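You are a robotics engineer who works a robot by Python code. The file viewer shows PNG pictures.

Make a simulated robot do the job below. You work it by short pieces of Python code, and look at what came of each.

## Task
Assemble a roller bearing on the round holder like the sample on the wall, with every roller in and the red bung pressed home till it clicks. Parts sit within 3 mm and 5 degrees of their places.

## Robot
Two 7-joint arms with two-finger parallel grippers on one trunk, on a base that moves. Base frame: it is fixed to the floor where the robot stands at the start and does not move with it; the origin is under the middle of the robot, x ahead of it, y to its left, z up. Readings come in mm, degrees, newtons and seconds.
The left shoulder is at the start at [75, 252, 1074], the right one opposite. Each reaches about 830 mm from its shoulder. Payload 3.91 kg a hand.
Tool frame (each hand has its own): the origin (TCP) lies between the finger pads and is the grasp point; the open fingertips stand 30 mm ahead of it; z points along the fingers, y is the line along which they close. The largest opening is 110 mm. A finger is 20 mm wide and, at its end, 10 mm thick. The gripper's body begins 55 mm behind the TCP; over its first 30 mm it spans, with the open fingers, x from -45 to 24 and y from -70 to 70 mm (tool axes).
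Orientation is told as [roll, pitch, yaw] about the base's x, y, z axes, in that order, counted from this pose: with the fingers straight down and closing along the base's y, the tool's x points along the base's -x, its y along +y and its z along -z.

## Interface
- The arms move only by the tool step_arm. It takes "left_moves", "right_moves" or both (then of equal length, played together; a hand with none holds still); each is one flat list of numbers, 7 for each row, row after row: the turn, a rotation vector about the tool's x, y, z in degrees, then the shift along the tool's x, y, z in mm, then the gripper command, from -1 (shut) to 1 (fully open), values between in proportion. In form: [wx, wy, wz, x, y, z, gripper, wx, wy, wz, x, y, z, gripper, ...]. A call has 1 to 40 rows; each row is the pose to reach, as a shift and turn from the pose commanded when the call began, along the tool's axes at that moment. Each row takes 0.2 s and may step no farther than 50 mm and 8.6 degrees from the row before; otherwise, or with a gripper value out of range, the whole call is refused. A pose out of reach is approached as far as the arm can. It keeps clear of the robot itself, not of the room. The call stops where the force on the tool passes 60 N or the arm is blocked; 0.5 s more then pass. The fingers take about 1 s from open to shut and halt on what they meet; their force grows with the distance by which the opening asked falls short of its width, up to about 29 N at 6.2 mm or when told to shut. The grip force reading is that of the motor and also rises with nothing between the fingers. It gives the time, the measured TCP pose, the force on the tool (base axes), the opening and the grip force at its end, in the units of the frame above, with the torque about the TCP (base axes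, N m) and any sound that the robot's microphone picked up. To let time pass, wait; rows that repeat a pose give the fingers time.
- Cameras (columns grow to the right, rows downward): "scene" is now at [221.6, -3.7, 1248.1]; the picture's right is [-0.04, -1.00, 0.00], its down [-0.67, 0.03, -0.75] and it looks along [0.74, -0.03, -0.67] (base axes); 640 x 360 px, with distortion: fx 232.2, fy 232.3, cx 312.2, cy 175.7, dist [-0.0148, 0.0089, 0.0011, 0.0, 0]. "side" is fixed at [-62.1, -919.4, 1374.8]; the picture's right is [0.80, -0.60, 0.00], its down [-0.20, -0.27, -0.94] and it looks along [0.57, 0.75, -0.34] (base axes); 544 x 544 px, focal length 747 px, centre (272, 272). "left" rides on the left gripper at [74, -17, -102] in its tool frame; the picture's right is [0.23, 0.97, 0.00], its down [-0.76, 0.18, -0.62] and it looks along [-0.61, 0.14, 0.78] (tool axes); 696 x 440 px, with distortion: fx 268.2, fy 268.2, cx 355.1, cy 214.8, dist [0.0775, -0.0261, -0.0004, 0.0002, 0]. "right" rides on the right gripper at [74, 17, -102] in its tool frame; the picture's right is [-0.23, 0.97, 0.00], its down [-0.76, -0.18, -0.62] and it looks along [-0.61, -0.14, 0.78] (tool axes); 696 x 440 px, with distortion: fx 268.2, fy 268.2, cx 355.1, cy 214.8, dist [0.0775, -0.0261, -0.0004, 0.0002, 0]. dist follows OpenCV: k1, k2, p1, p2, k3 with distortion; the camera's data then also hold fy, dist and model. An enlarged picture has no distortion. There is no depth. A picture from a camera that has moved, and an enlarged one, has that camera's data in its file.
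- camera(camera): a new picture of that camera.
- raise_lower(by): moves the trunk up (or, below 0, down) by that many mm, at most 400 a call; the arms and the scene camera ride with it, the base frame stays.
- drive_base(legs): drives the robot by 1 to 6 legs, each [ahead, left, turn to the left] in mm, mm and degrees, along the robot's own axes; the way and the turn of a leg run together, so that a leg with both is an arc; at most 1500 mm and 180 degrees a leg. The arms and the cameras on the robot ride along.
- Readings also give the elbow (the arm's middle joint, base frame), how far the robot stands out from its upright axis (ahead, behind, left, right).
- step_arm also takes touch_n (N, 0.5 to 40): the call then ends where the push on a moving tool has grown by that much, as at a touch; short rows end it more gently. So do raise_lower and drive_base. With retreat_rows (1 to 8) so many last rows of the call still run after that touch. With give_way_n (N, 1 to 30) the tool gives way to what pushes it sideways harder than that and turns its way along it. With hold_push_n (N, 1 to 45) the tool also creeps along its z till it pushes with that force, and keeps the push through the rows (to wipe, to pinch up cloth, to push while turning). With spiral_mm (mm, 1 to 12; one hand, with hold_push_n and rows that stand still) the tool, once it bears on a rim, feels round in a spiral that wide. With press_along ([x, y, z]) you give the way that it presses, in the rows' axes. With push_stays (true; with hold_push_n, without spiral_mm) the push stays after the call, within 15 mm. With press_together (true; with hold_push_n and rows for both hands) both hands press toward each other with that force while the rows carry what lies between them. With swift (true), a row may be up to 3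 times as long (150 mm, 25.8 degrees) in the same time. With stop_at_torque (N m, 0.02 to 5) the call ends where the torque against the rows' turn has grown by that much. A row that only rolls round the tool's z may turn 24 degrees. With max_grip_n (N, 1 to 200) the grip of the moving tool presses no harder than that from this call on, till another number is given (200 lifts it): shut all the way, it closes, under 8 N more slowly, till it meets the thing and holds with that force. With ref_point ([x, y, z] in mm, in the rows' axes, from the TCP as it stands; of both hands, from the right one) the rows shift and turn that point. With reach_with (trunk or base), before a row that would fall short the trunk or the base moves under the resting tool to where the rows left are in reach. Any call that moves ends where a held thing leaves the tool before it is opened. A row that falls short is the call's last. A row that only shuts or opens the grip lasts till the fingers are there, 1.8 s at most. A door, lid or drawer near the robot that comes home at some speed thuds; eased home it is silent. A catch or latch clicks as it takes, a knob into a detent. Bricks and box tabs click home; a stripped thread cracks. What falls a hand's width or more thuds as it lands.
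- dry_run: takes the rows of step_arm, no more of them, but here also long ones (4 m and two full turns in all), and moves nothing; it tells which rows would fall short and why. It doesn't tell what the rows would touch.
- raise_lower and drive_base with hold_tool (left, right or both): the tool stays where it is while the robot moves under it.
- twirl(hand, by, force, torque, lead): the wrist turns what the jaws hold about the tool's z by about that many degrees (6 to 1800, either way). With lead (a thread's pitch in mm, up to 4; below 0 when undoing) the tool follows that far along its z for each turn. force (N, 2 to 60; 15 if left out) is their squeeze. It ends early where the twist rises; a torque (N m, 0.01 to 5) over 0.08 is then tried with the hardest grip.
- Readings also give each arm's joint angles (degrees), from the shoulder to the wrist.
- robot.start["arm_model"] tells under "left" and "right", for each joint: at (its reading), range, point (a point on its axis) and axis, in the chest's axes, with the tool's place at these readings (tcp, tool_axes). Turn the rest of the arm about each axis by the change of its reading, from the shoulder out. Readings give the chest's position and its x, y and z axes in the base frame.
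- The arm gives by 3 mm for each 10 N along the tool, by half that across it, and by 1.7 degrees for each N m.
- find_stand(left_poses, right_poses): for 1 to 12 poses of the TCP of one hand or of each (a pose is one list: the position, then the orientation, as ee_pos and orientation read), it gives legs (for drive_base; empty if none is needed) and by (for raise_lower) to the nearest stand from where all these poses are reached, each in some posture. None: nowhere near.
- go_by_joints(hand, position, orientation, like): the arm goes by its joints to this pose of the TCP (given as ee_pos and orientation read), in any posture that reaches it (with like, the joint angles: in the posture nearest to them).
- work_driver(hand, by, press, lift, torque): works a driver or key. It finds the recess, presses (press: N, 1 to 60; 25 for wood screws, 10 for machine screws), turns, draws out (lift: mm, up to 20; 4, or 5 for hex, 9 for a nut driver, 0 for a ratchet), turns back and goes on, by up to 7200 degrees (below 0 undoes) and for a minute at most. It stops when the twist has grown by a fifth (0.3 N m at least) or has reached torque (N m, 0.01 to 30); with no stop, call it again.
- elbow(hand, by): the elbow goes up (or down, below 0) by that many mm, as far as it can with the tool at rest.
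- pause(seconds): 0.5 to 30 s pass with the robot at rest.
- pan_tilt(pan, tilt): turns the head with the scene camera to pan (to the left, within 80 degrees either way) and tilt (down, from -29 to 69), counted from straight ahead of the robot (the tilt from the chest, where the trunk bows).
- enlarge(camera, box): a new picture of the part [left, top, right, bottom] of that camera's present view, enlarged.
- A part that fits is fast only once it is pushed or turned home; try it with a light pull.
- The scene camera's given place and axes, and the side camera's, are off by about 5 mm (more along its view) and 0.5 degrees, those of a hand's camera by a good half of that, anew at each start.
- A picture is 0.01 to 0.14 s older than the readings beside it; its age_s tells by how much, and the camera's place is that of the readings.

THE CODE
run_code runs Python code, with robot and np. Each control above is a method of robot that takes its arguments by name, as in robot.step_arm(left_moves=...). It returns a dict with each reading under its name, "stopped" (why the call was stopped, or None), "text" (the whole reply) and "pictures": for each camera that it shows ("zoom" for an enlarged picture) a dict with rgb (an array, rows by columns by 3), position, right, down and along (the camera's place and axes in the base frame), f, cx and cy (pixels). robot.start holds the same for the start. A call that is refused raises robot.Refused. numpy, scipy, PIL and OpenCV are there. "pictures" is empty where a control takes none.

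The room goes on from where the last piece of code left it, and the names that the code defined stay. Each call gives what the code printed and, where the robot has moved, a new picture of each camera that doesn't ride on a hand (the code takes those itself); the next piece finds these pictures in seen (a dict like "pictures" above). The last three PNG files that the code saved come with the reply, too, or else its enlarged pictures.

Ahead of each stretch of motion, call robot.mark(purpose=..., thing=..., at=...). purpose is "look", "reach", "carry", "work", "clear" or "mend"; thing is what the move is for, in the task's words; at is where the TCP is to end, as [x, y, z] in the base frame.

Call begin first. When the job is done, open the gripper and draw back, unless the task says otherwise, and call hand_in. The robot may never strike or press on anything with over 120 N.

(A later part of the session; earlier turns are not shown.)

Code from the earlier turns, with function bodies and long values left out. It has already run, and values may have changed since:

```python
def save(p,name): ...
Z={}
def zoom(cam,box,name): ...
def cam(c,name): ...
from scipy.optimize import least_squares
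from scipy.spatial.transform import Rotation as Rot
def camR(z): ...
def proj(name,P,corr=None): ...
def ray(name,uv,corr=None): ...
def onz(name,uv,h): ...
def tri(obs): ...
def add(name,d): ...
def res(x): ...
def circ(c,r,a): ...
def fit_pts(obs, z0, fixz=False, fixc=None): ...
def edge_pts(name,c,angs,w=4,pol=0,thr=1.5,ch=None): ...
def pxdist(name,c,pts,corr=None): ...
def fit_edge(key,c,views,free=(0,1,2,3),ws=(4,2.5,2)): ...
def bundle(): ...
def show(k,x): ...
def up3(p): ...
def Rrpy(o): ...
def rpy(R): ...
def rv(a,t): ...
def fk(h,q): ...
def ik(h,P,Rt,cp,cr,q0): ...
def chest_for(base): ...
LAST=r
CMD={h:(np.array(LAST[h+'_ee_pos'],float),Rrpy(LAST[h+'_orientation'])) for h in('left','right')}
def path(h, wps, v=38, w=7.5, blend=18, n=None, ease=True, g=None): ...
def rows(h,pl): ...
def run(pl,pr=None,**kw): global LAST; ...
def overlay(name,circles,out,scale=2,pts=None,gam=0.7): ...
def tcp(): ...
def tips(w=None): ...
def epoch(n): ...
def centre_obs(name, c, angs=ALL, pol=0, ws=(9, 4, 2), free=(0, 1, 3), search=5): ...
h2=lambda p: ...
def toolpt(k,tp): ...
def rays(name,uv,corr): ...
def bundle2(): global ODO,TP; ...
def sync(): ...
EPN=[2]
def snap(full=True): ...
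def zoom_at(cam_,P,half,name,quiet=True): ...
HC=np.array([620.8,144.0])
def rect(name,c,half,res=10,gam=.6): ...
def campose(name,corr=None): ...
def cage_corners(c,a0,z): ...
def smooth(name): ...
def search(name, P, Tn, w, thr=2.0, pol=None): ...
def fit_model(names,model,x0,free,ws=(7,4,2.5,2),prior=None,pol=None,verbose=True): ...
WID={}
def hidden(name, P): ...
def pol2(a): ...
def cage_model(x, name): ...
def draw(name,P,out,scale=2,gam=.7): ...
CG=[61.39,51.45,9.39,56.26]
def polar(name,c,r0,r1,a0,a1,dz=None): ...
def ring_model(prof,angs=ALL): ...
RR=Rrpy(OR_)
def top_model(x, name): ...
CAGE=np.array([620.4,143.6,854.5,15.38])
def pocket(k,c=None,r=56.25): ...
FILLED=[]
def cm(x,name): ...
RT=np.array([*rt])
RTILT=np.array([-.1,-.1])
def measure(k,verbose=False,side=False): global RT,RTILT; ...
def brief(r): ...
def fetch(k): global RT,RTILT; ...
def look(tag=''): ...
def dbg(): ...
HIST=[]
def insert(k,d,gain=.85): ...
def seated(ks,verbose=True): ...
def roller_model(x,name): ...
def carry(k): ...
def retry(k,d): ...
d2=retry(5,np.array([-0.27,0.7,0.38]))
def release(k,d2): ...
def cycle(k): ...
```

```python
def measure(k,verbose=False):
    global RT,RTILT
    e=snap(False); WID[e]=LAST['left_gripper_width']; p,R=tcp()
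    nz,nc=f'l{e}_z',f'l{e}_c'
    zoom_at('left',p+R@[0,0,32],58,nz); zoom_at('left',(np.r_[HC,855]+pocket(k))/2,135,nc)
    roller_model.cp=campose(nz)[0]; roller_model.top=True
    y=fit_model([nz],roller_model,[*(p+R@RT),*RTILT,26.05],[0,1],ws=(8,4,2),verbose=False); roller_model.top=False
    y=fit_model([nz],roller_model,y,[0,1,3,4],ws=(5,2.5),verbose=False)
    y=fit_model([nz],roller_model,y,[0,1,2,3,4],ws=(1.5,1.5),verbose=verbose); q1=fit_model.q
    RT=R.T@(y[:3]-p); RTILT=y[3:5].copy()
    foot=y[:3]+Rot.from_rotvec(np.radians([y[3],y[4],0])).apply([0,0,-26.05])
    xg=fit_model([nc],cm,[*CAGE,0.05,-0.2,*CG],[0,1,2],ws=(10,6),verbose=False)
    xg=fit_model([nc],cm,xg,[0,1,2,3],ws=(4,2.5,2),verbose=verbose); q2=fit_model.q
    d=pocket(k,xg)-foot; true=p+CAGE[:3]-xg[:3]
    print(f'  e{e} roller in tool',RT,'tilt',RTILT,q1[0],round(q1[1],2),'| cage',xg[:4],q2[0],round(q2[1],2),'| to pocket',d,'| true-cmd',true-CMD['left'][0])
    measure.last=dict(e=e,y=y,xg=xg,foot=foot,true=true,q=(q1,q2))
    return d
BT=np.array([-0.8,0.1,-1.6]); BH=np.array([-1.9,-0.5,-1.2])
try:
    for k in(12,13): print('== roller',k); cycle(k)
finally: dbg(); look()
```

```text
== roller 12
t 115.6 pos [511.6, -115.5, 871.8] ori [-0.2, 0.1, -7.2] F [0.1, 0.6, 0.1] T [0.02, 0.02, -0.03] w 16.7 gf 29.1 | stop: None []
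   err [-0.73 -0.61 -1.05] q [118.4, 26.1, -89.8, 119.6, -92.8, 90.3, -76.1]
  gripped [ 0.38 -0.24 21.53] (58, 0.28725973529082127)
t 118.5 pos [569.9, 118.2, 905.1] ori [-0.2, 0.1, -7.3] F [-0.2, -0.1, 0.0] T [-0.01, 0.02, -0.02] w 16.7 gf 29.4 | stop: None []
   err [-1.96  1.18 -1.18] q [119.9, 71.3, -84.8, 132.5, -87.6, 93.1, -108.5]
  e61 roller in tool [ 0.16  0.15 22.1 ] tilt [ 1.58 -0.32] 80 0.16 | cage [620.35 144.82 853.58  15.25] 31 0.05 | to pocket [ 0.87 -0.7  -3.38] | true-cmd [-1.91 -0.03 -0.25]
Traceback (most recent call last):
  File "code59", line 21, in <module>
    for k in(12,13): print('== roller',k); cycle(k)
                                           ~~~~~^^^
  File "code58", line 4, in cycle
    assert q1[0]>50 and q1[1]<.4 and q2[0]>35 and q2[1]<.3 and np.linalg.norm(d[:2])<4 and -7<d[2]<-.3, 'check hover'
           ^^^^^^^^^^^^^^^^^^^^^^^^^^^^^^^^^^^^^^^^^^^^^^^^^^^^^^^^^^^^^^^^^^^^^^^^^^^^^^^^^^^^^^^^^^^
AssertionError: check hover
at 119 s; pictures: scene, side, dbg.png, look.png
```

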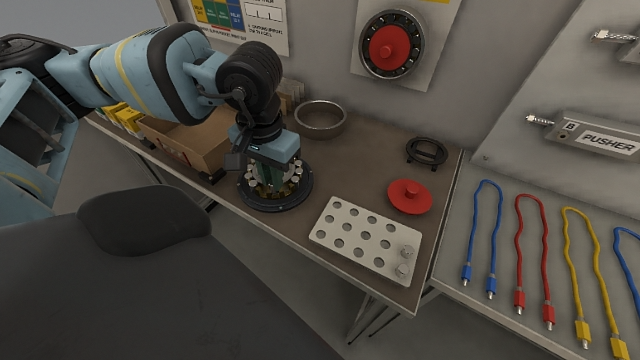

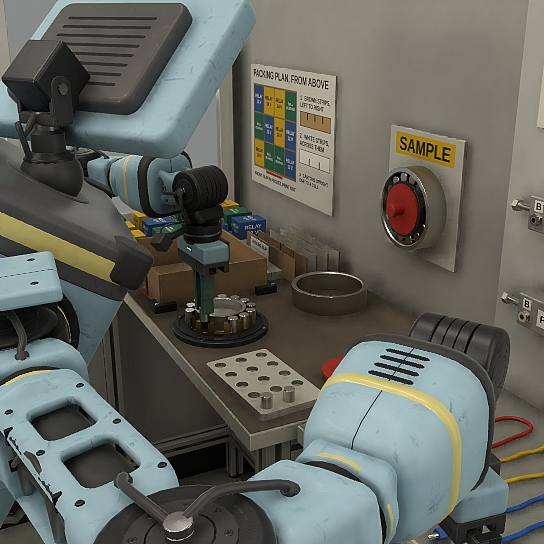

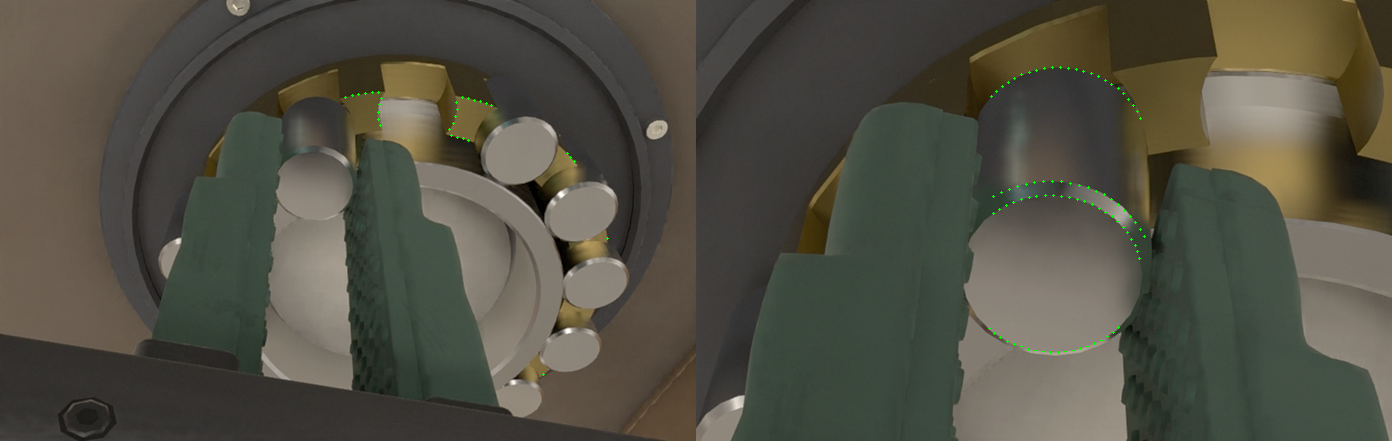

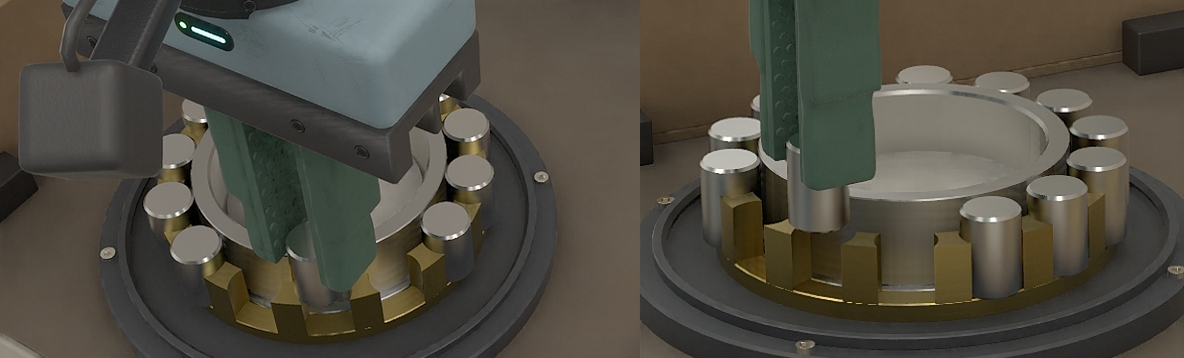

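```python
def finish(k,d):
    u=(pocket(k)-CAGE[:3])/56.25
    d2=insert(k,d+.4*u,1.0)
    if -1.2<d2[2]<1.5 and .4<np.linalg.norm(d2[:2])<3 and np.abs(RTILT).max()<4.5: d2=retry(k,d2+.3*u)
    assert d2[2]>3.5,'not in'
    assert np.linalg.norm(d2[:2])<2.5,'odd'
    s=release(k,d2); assert 6<s[0][1]<10,'not seated'
try:
    finish(12,np.array([0.87,-0.7,-3.38]))
    print('== roller 13'); fetch(len(FILLED)); d=carry(13)
finally: dbg(); look()
```

```text
t 119.5 pos [570.3, 116.0, 893.1] ori [-0.2, 0.1, -7.2] F [0.4, -0.5, -0.5] T [-0.01, -0.01, 0.05] w 16.7 gf 29.0 | stop: None []
   err [-2.08 -0.13 -1.95] q [118.4, 71.3, -85.6, 132.5, -89.4, 91.8, -108.5]
  e62 roller in tool [-0.07  0.15 21.52] tilt [ 4.54 -1.78] 57 0.26 | cage [620.42 143.07 854.04  15.19] 24 0.08 | to pocket [-0.36 -1.52  8.42] | true-cmd [-2.1   0.41 -1.5 ]
  asked [ 0.52 -0.89] moved [ 0.32 -0.45] depth 8.4
t 120.1 pos [570.2, 116.0, 893.2] ori [-0.3, 0.0, -7.2] F [0.2, 0.5, -0.2] T [-0.02, 0.01, 0.03] w 27.8 gf 0.0 | stop: None []
   err [-2.18 -0.13 -1.85] q [118.4, 71.3, -85.5, 132.5, -89.4, 91.8, -108.5]
  was out by -1.04
  roller 12: radial +0.14 tang -0.16 top over posts 7.8 (100, 0.17055699322893825) cage angle 15.2
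== roller 13
t 123.7 pos [543.1, -155.3, 871.1] ori [-0.2, 0.0, -7.2] F [0.7, -0.5, -0.4] T [0.02, -0.02, 0.02] w 16.9 gf 29.4 | stop: None []
   err [-1.8   1.27 -1.75] q [117.6, 20.4, -88.7, 107.9, -93.3, 91.0, -82.1]
  gripped [-0.65  0.08 21.92] (59, 0.1810183956995412)
t 127.0 pos [585.6, 99.1, 906.0] ori [-0.2, 0.0, -7.2] F [0.2, -0.3, 0.8] T [-0.02, -0.03, -0.02] w 16.9 gf 28.5 | stop: None []
   err [-2.    1.58 -0.67] q [117.5, 66.8, -82.9, 128.8, -88.6, 93.8, -107.7]
  e65 roller in tool [-0.53  0.39 21.74] tilt [-0.57  0.02] 79 0.18 | cage [621.06 144.7  853.71  15.3 ] 44 0.06 | to pocket [ 1.74  0.18 -4.51] | true-cmd [-2.66  0.48  0.12]
at 127 s; pictures: scene, side, dbg.png, look.png
```

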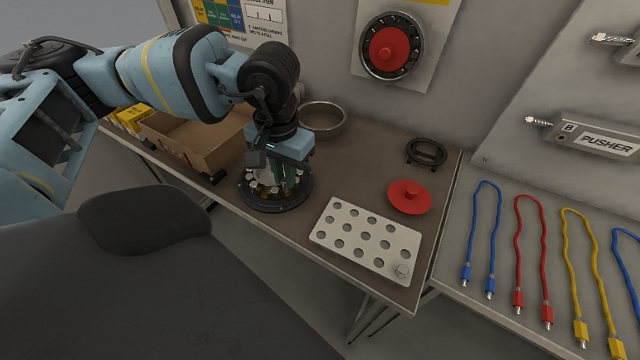

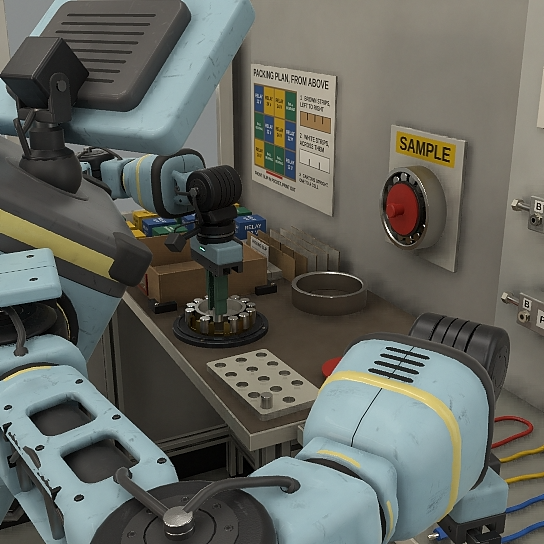

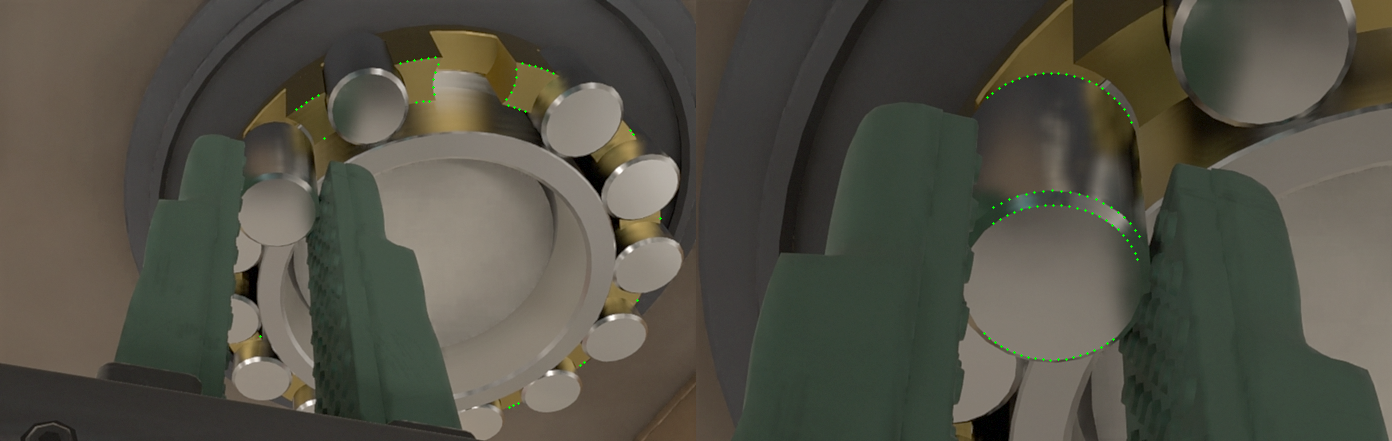

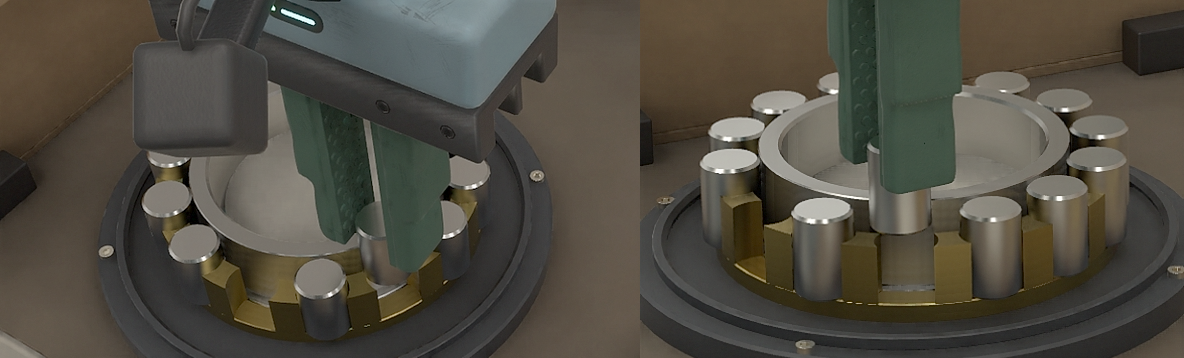

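```python
try: finish(13,d)
finally: dbg(); look()
Z['s70']=robot.camera(camera='side')['pictures']['side']
print('box far right corner',tri([('s9_h',h2((1003,50))),('c6_out',h2((55,218)))]),'divider',tri([('s6_out',h2((163,168))),('c6_out',h2((235,145)))]))
print(LAST['chest position'],LAST['trunk travel left (down, up)'])
```

```text
t 128.0 pos [587.9, 98.9, 895.7] ori [-0.1, 0.1, -7.2] F [-1.1, 1.5, -0.4] T [0.07, 0.03, -0.01] w 16.9 gf 29.4 | stop: None []
   err [-1.2   1.52  1.02] q [116.0, 66.6, -83.6, 128.4, -90.4, 92.7, -107.9]
  e66 roller in tool [-0.37  0.24 21.45] tilt [-0.37  0.26] 56 0.2 | cage [621.8  144.85 855.61  15.27] 37 0.08 | to pocket [0.47 0.54 7.42] | true-cmd [-2.6   0.27 -0.09]
  asked [ 1.5  -0.14] moved [ 1.56 -0.35] depth 7.4
t 128.7 pos [587.0, 98.5, 893.9] ori [-0.1, 0.3, -7.3] F [-0.3, 0.0, -0.3] T [0.0, -0.02, 0.0] w 27.8 gf 0.1 | stop: None []
   err [-2.52  0.55 -0.78] q [116.0, 66.6, -83.6, 128.1, -90.3, 92.7, -108.2]
  was out by 0.71
  roller 13: radial +2.11 tang -0.43 top over posts 9.1 (97, 0.7144567195057384) cage angle 15.33
box far right corner [798.99 242.91 894.72] divider [866.21 230.79 879.47]
[166.6, -71.4, 1090.9] [-342.0, 173.0]
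at 129 s; pictures: scene, side, dbg.png, look.png
```

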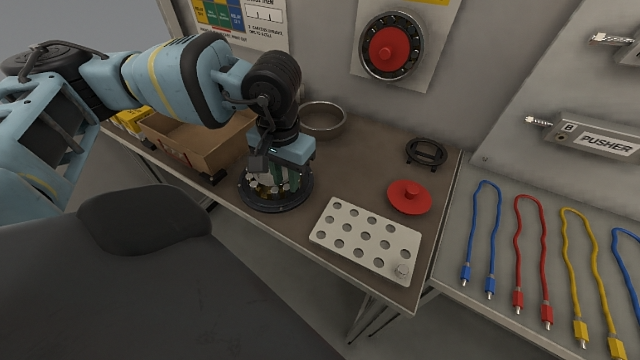

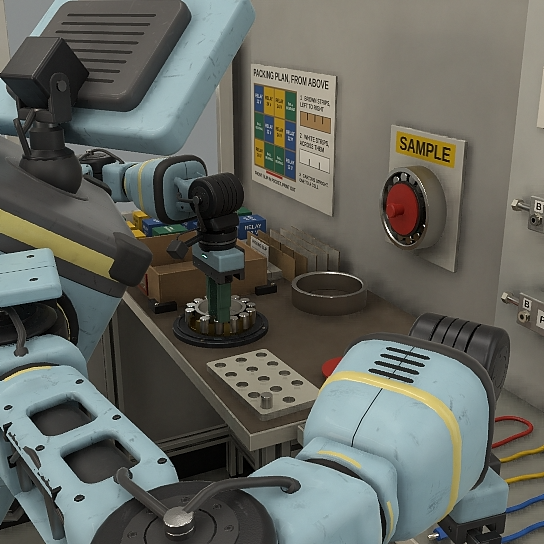

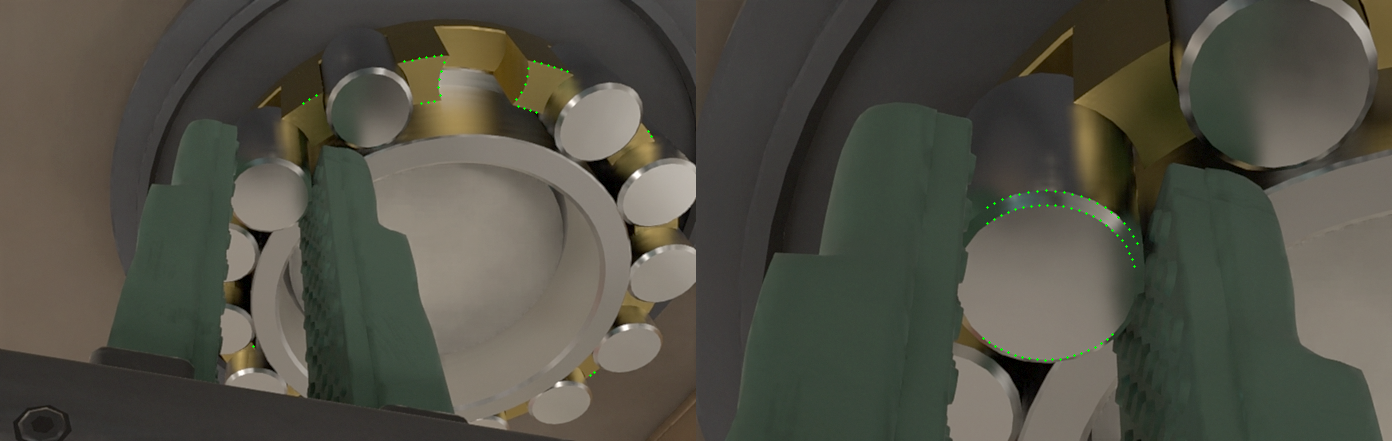

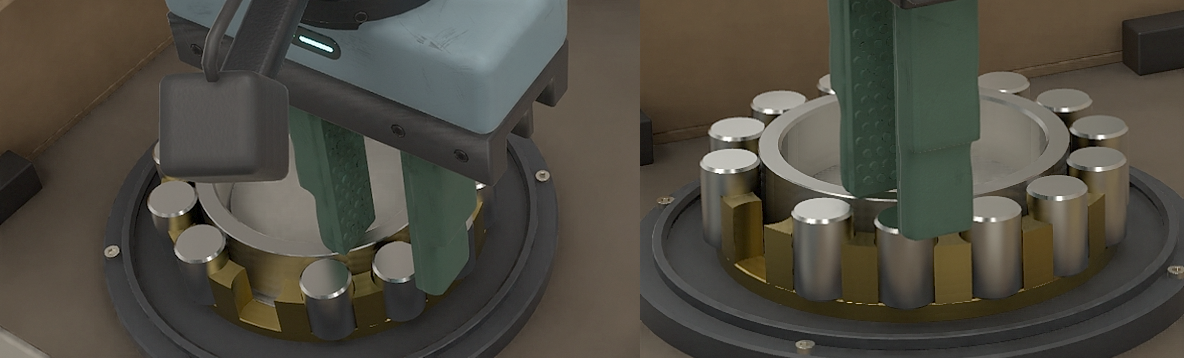

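```python
seated([13,12,10,9,8]); e=EPN[0]
a=Z['l67_r13']['rgb']; b=Z[f'l{e}_r13']['rgb']; save((255*(np.hstack([a,b])/255.)**.6).astype(np.uint8),'a.png'); overlay(f'l{e}_c',[],'b.png')
```

```text
roller 13: radial +2.11 tang -0.42 top over posts 9.1 (97, 0.7011513531522131) cage angle 15.33
  roller 12: radial +0.07 tang -0.18 top over posts 7.6 (91, 0.21331893571485513) cage angle 15.33
  roller 10: radial +0.07 tang -0.02 top over posts 7.8 (98, 0.16128604924214585) cage angle 15.33
  roller 9: radial +0.02 tang -0.19 top over posts 7.9 (99, 0.20136915521132462) cage angle 15.33
  roller 8: radial -0.19 tang +0.20 top over posts 8.0 (90, 0.15221215367219826) cage angle 15.33
at 129 s; pictures: a.png, b.png
```

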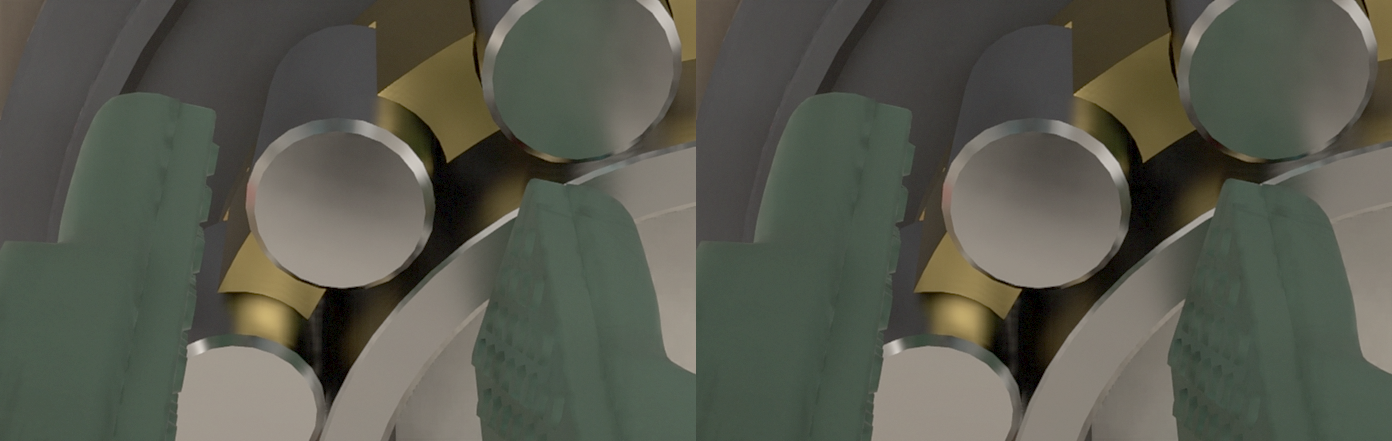

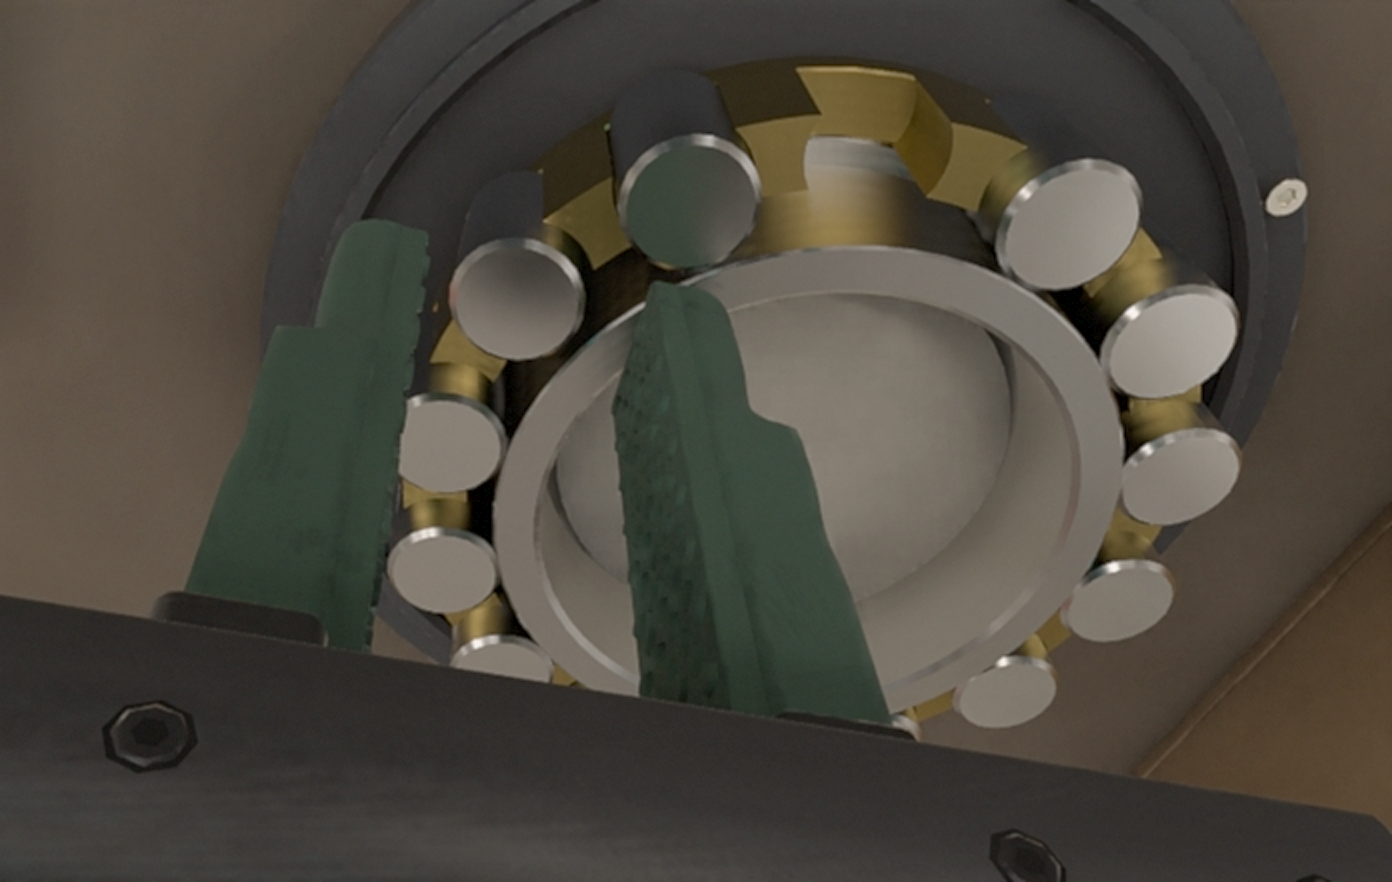

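```python
u=(pocket(13)-CAGE[:3])/56.25; yaw=np.degrees(np.arctan2(u[1],u[0]))+90; print(yaw)
ON=[0,0,yaw]; RN=Rrpy(ON); B=np.array([-2.3,0.3,-0.3])
T=np.r_[CAGE[:2]+51.8*u[:2],857.7+30]-B; T0=CMD['left'][0].copy()
robot.mark(purpose='mend',thing='roller',at=list(T))
pl=path('left',[(T+[0,0,13],ON,38)],v=20,w=8,ease=False)
pl=[(np.r_[p[:2],T[2]+13],R,g) for p,R,g in pl]
r=run(pl+[(T+[0,0,4],RN,38),(T,RN,38)],touch_n=8)
assert not r['stopped']
r=run([(T,RN,24.3)])
e=snap(False); WID[e]=LAST['left_gripper_width']; zoom_at('left',pocket(13)+[0,0,8],70,f'l{e}_z'); overlay(f'l{e}_z',[],'a.png')
```

```text
-36.11196743473644
t 130.5 pos [589.5, 102.0, 887.2] ori [-0.1, 0.1, -35.9] F [-0.1, -0.2, 0.2] T [0.02, 0.01, -0.04] w 37.6 gf 0.0 | stop: None []
   err [-2.67  0.55 -0.8 ] q [116.5, 67.3, -85.2, 128.0, -90.9, 91.5, -137.6]
t 131.1 pos [589.7, 102.2, 887.3] ori [-0.1, 0.1, -35.9] F [-0.9, 0.7, 0.0] T [-0.03, -0.02, -0.02] w 25.9 gf 2.9 | stop: None []
   err [-2.47  0.75 -0.7 ] q [116.5, 67.3, -85.2, 128.0, -91.0, 91.5, -137.7]
at 131 s; pictures: scene, side, a.png
```

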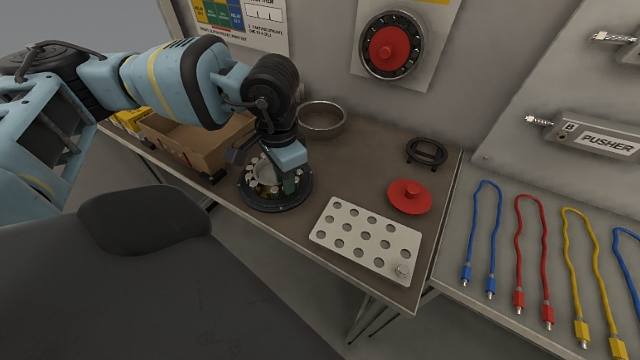

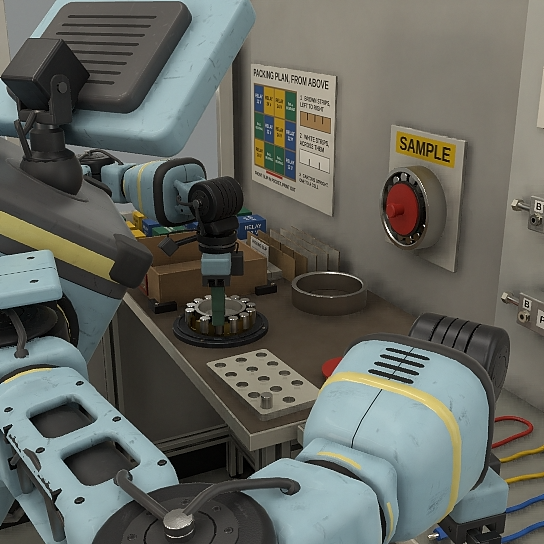

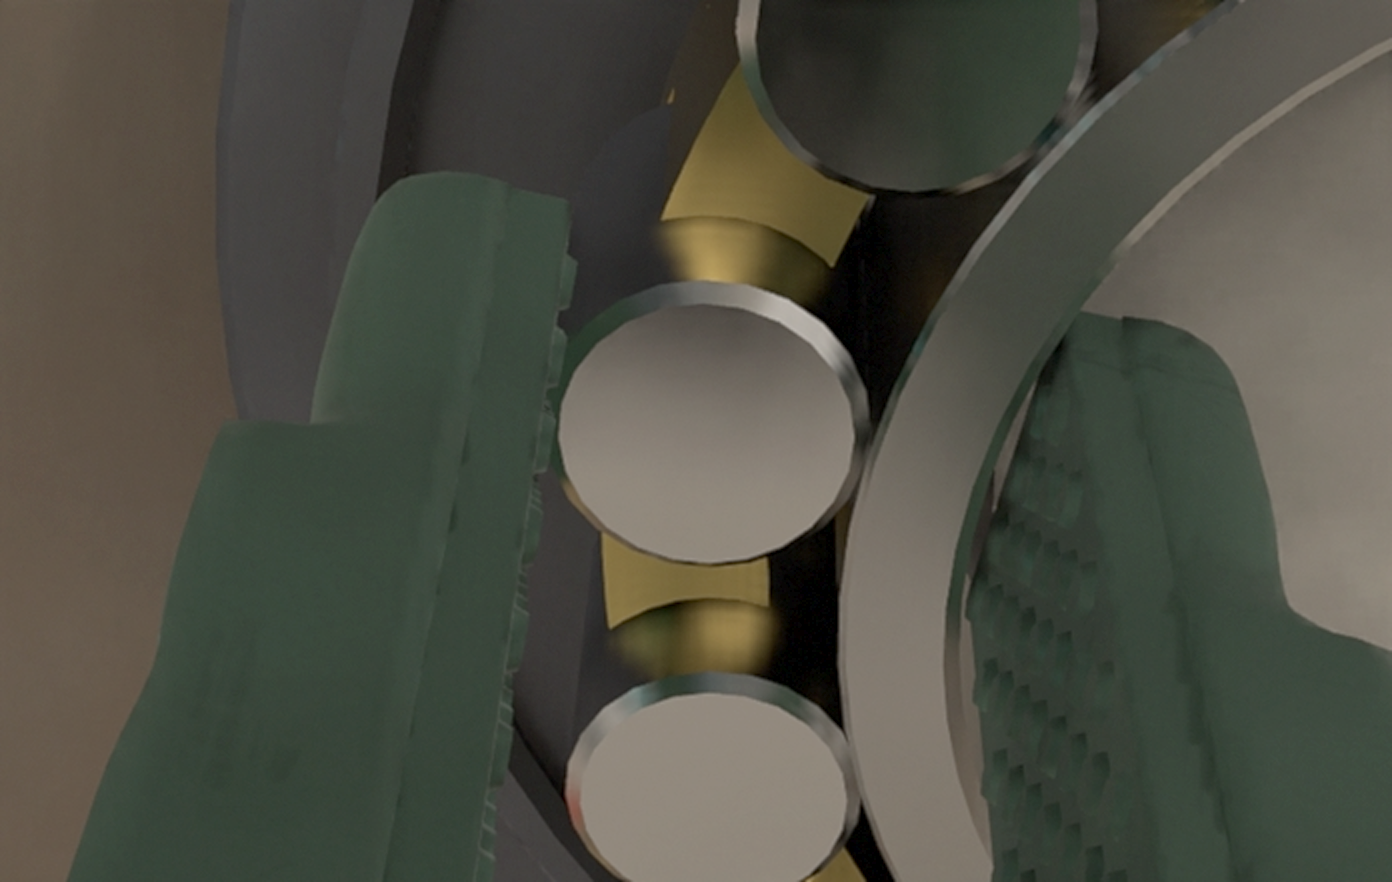

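```python
T0=CMD['left'][0].copy(); robot.mark(purpose='clear',thing='roller',at=list(T0))
r=run([(T0,RN,36)]); s=seated([13])
assert s[0][0]<.9
AO=CAGE[3]+180/14+360/14*6; YO=AO-90; OO=[0,0,YO]; RO=Rrpy(OO); uo=pol2(np.radians(AO)); print(AO)
OC0=np.array([864,121.6,860.3]); TO_=OC0+69.7*uo+[0,0,-4]; B=np.array([-1.5,0,-.5])
robot.mark(purpose='reach',thing='outer ring',at=list(TO_))
pl=path('left',[(T0+[0,0,24],RN,36),(np.r_[(T0[:2]+TO_[:2])/2,935],[0,0,28],30),(TO_+[-4,0,62]-B,OO,30),(TO_+[0,0,42]-B,OO,30)],v=22,w=8,blend=12)
print(len(pl),robot.dry_run(left_moves=rows('left',pl))['text'])
r=run(pl); e=snap(); WID[e]=LAST['left_gripper_width']; p,R=tcp()
overlay(f'l{e}',[np.r_[OC0,67.4],np.r_[OC0,74]],'a.png'); look()
```

```text
t 131.7 pos [588.0, 101.5, 887.8] ori [-0.1, 0.1, -36.1] F [0.3, 0.4, 0.9] T [-0.01, -0.02, 0.0] w 35.6 gf 0.0 | stop: None []
   err [-4.17  0.05 -0.2 ] q [116.5, 67.3, -85.2, 128.2, -91.0, 91.5, -137.5]
  roller 13: radial -0.08 tang -0.09 top over posts 7.8 (100, 0.17010454882961912) cage angle 15.35
182.47725455825338
20 every row is in reach
t 136.2 pos [793.9, 119.2, 897.8] ori [0.3, 0.1, 92.4] F [-0.4, -0.6, -0.7] T [0.01, 0.0, 0.01] w 29.8 gf 0.0 | stop: None []
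   err [-1.97  0.61 -1.  ] q [118.6, 49.9, -84.3, 77.6, -92.2, 93.3, -42.4]
at 136 s; pictures: scene, side, l71.png, a.png, look.png
```

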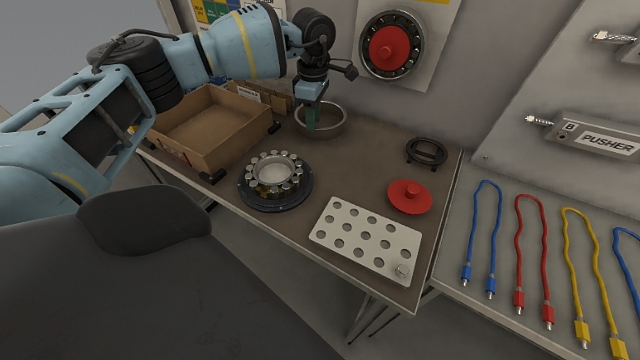

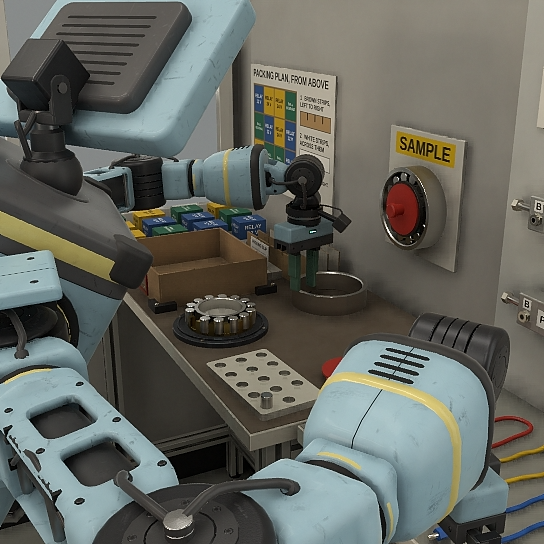

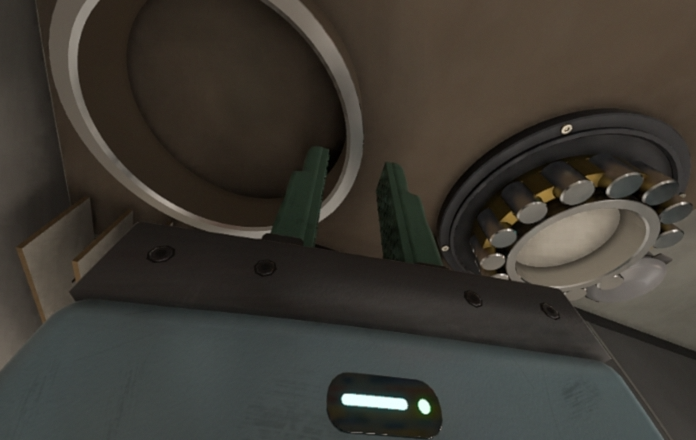

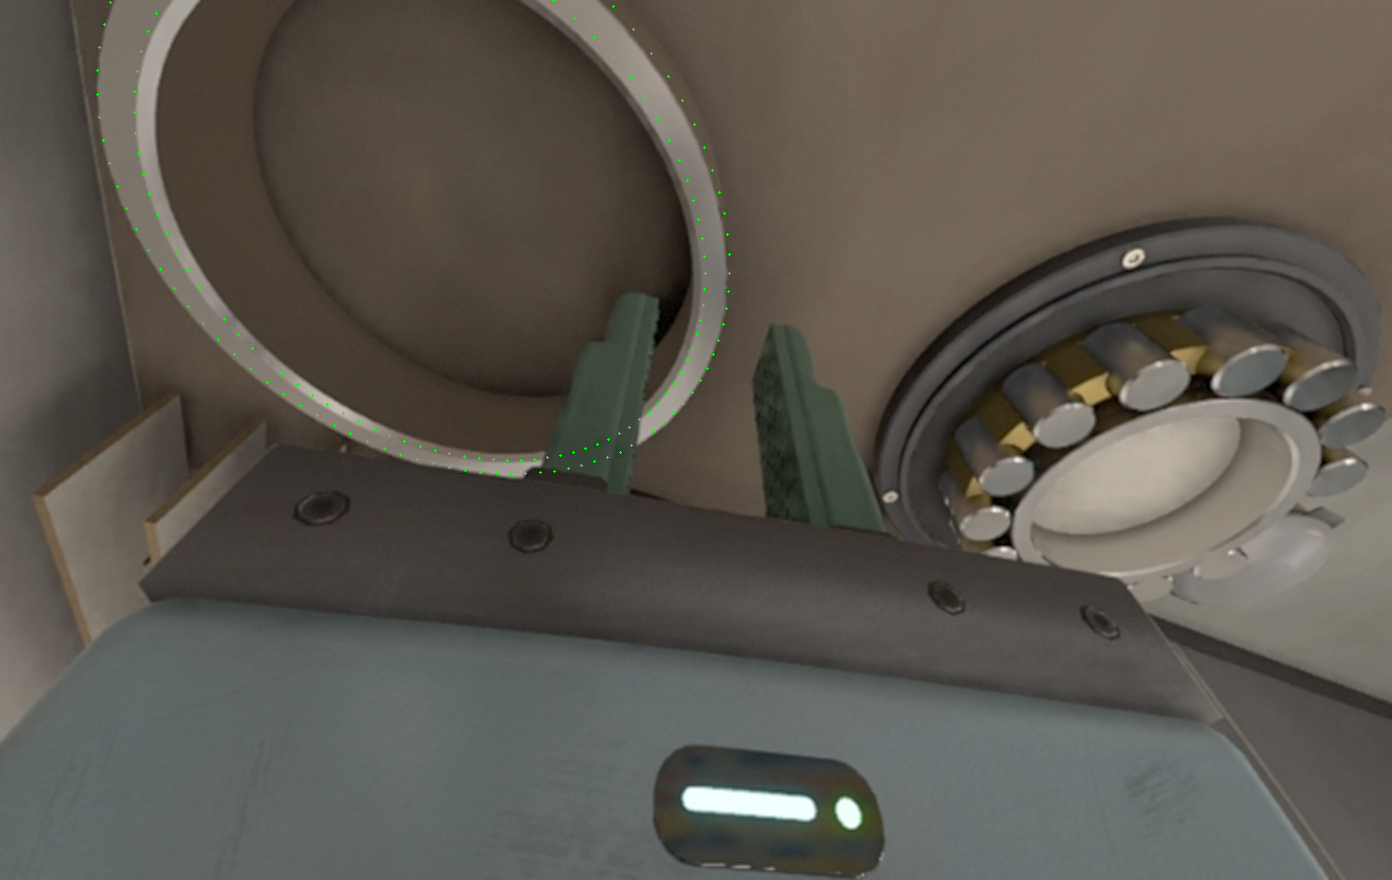

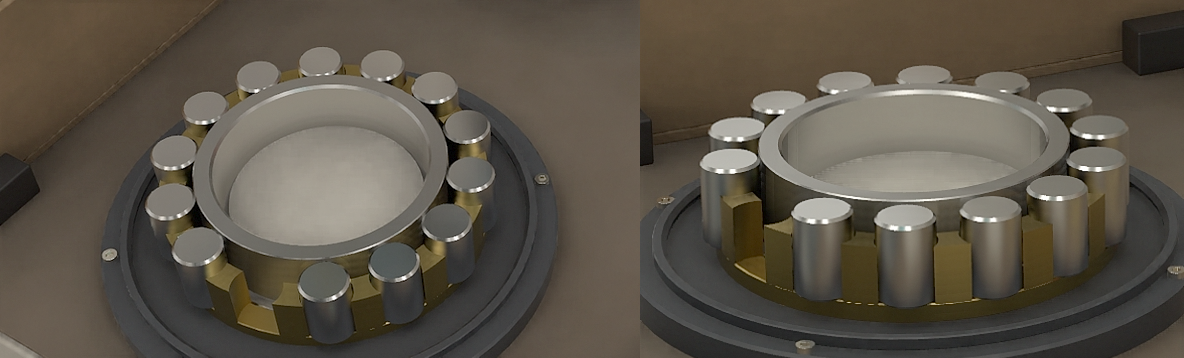

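```python
def out_model(x,name):
    # cx,cy,ztop,tiltx,tilty, r_top_in, r_bore, chamfer, r_out, dz_out
    a=np.radians(np.arange(0,360,2.)); N=pol2(a); prof=[(x[5],0),(x[6],-x[7]),(x[8],-x[9])]
    P=np.vstack([r*N+[0,0,dz] for r,dz in prof]); N=np.tile(N,(3,1))
    Rm=Rot.from_rotvec(np.radians([x[3],x[4],0])).as_matrix(); P=P@Rm.T+x[:3]; N=N@Rm.T; v=None
    if name is not None:
        v=~hidden(name,P); c=campose(name)[0]; d=c-P; d/=np.linalg.norm(d,axis=1)[:,None]
        v[180:360]&=((d*(-N+Rm[:,2])).sum(1)>.25)[180:360]
    return P,np.c_[N,np.cross(Rm[:,2],N)],v
zoom_at('left',OC0,175,f'l{e}_o')
xo=fit_model([f'l{e}_o'],out_model,[*OC0-[0,0,1],0,0,67.6,65.4,2.2,74.6,.8],[0,1,2],ws=(4,3,2))
xo=fit_model([f'l{e}_o'],out_model,xo,[0,1,2,3,4,5,7,8,9],ws=(3,2,1.5))
P,_,v=out_model(xo,f'l{e}_o'); draw(f'l{e}_o',P[v],'a.png'); print(R.T@(xo[:3]-p))
n=f'c{e}_h'; xg=fit_model([n],cm,[*CAGE,0,0,*CG],[0,1,3]); roller_model.cp=campose(n)[0]; roller_model.top=True; Q=[]
for k in sorted(FILLED):
    y=fit_model([n],roller_model,[*(pocket(k,xg)+[0,0,8]),0,0,26.05],[0,1],ws=(4,2,1.5),verbose=False); Q.append(y[:2])
Q=np.array(Q); s=least_squares(lambda x:np.linalg.norm(Q-x[:2],axis=1)-x[2],[*xg[:2],56]); print(s.x,s.fun)
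```

```text
['l71_o'] [864.66 123.67 859.74   0.     0.    67.6   65.4    2.2   74.6    0.8 ] n [257] med 0.37
['l71_o'] [864.68 123.5  859.73   0.28   0.13  67.43  65.4    2.08  74.47   0.09] n [267] med 0.07
[ -1.4 -71.1  37.7]
['c71_h'] [621.11 143.92 854.5   15.15   0.     0.    61.39  51.45   9.39  56.26] n [61] med 0.05
[620.94 143.85  56.18] [-0.15 -0.43  0.18  0.58  0.07 -0.44 -0.27  0.36 -0.08  0.02  0.01  0.17 -0.01]
at 136 s; pictures: a.png
```

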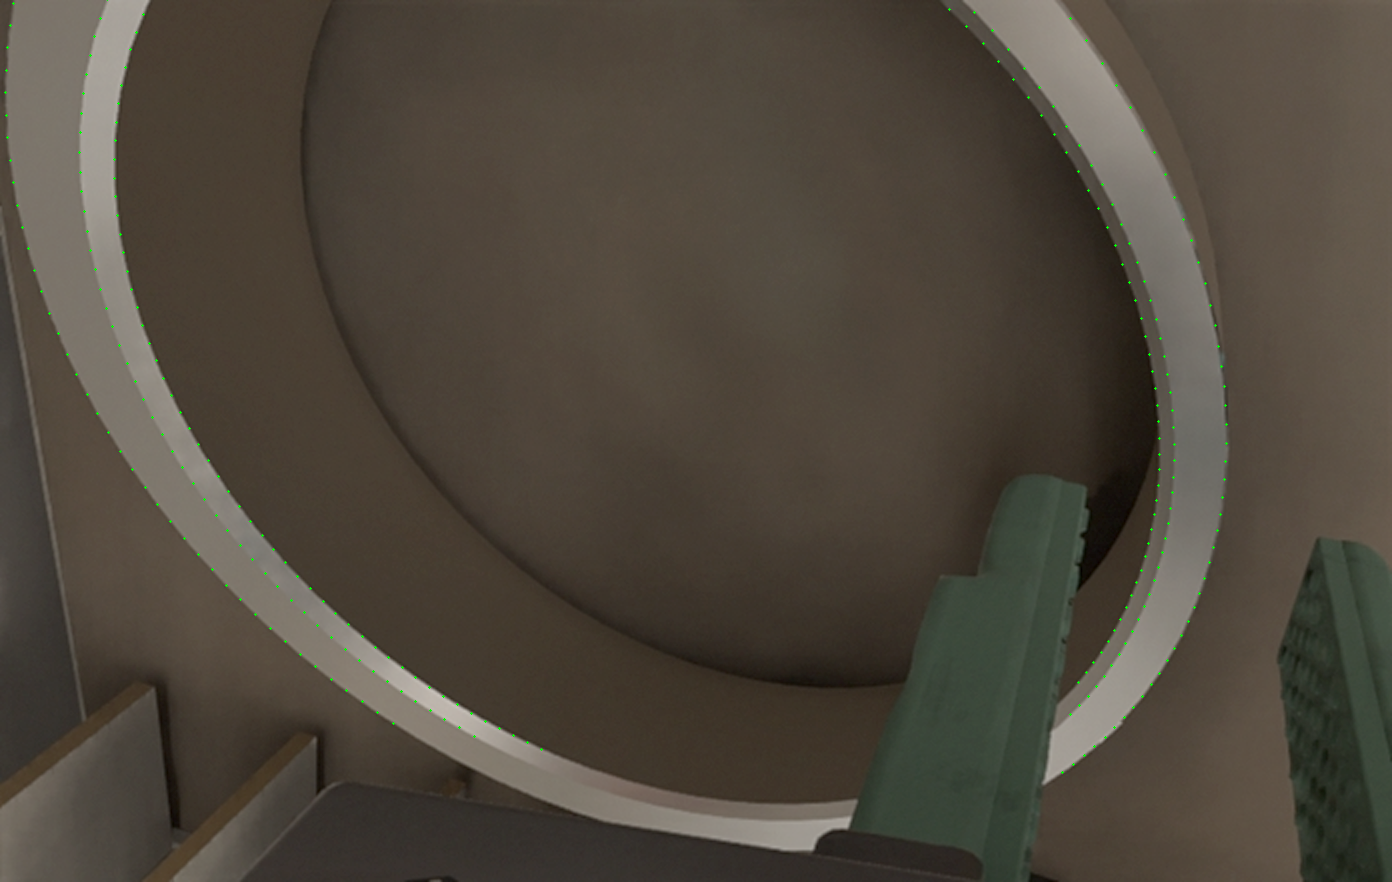

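```python
OG=list(xo[5:]); TB=np.array([.28,.13])
T0=CMD['left'][0].copy(); T=T0+RO@[-1.4,-1.3,42.5]
r=run([(T0+RO@[-1.4,-1.3,14],RO,26),(T0+RO@[-1.4,-1.3,35],RO,22),(T,RO,20),(T,RO,0)])
OT=np.array([0,-69.8,-5.]); OTILT=TB.copy()
def meas_out(ws=(8,4,2.5,1.5)):
    global OT,OTILT
    e=snap(False); WID[e]=LAST['left_gripper_width']; p,R=tcp(); n=f'l{e}_o'
    Z[n]=robot.camera(camera='left')['pictures']['left']; best=None
    for t in(0,1.5,3,5,8):
        Rs=rv(R[:,0],np.radians(-t)); x0=[*(p+Rs@R@OT),*(OTILT-t*R[:2,0]),*OG]
        x=fit_model([n],out_model,x0,[0,1,2,3,4],ws=ws,verbose=False); sc=fit_model.q[0]/(.2+fit_model.q[1])
        if best is None or sc>best[0]: best=(sc,x,fit_model.q)
    x=best[1]; OT=R.T@(x[:3]-p); OTILT=x[3:5].copy()
    print('ring',x[:3],'tilt',x[3:5]-TB,'in tool',OT,best[2]); P,_,v=out_model(x,n); draw(n,P[v],'a.png'); return x
xo=meas_out()
assert 8<LAST['left_gripper_width']<12
robot.mark(purpose='carry',thing='outer ring',at=list(np.r_[HC,886]+69.8*uo))
r=run([(T+[0,0,z],RO,0) for z in(3,8,14,19,22)])
xo=meas_out(); e=EPN[0]; zoom_at('side',OC0,55,f's{e}_o'); overlay(f's{e}_o',[],'b.png')
```

```text
t 137.6 pos [795.3, 123.0, 854.8] ori [-0.1, 0.0, 91.9] F [-0.1, 1.4, 0.4] T [-0.01, -0.04, -0.31] w 10.3 gf 28.9 | stop: None []
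   err [-1.8   2.96 -1.5 ] q [114.5, 50.1, -85.1, 77.3, -94.2, 88.9, -43.4]
ring [865.24 123.04 858.48] tilt [-0.07 -0.03] in tool [  2.27 -69.91  -3.56] (143, 0.0978865081761722)
t 139.9 pos [796.7, 120.4, 876.6] ori [0.3, 0.0, 92.5] F [0.3, 0.0, -11.0] T [-0.05, 0.88, 0.01] w 9.6 gf 29.0 | stop: None []
   err [-0.4   0.36 -1.7 ] q [117.7, 49.9, -86.1, 77.2, -92.4, 90.9, -42.8]
ring [866.86 124.16 878.94] tilt [0.22 0.85] in tool [ -0.7  -70.25  -2.71] (151, 0.10921334330802607)
at 140 s; pictures: scene, side, a.png, b.png
```

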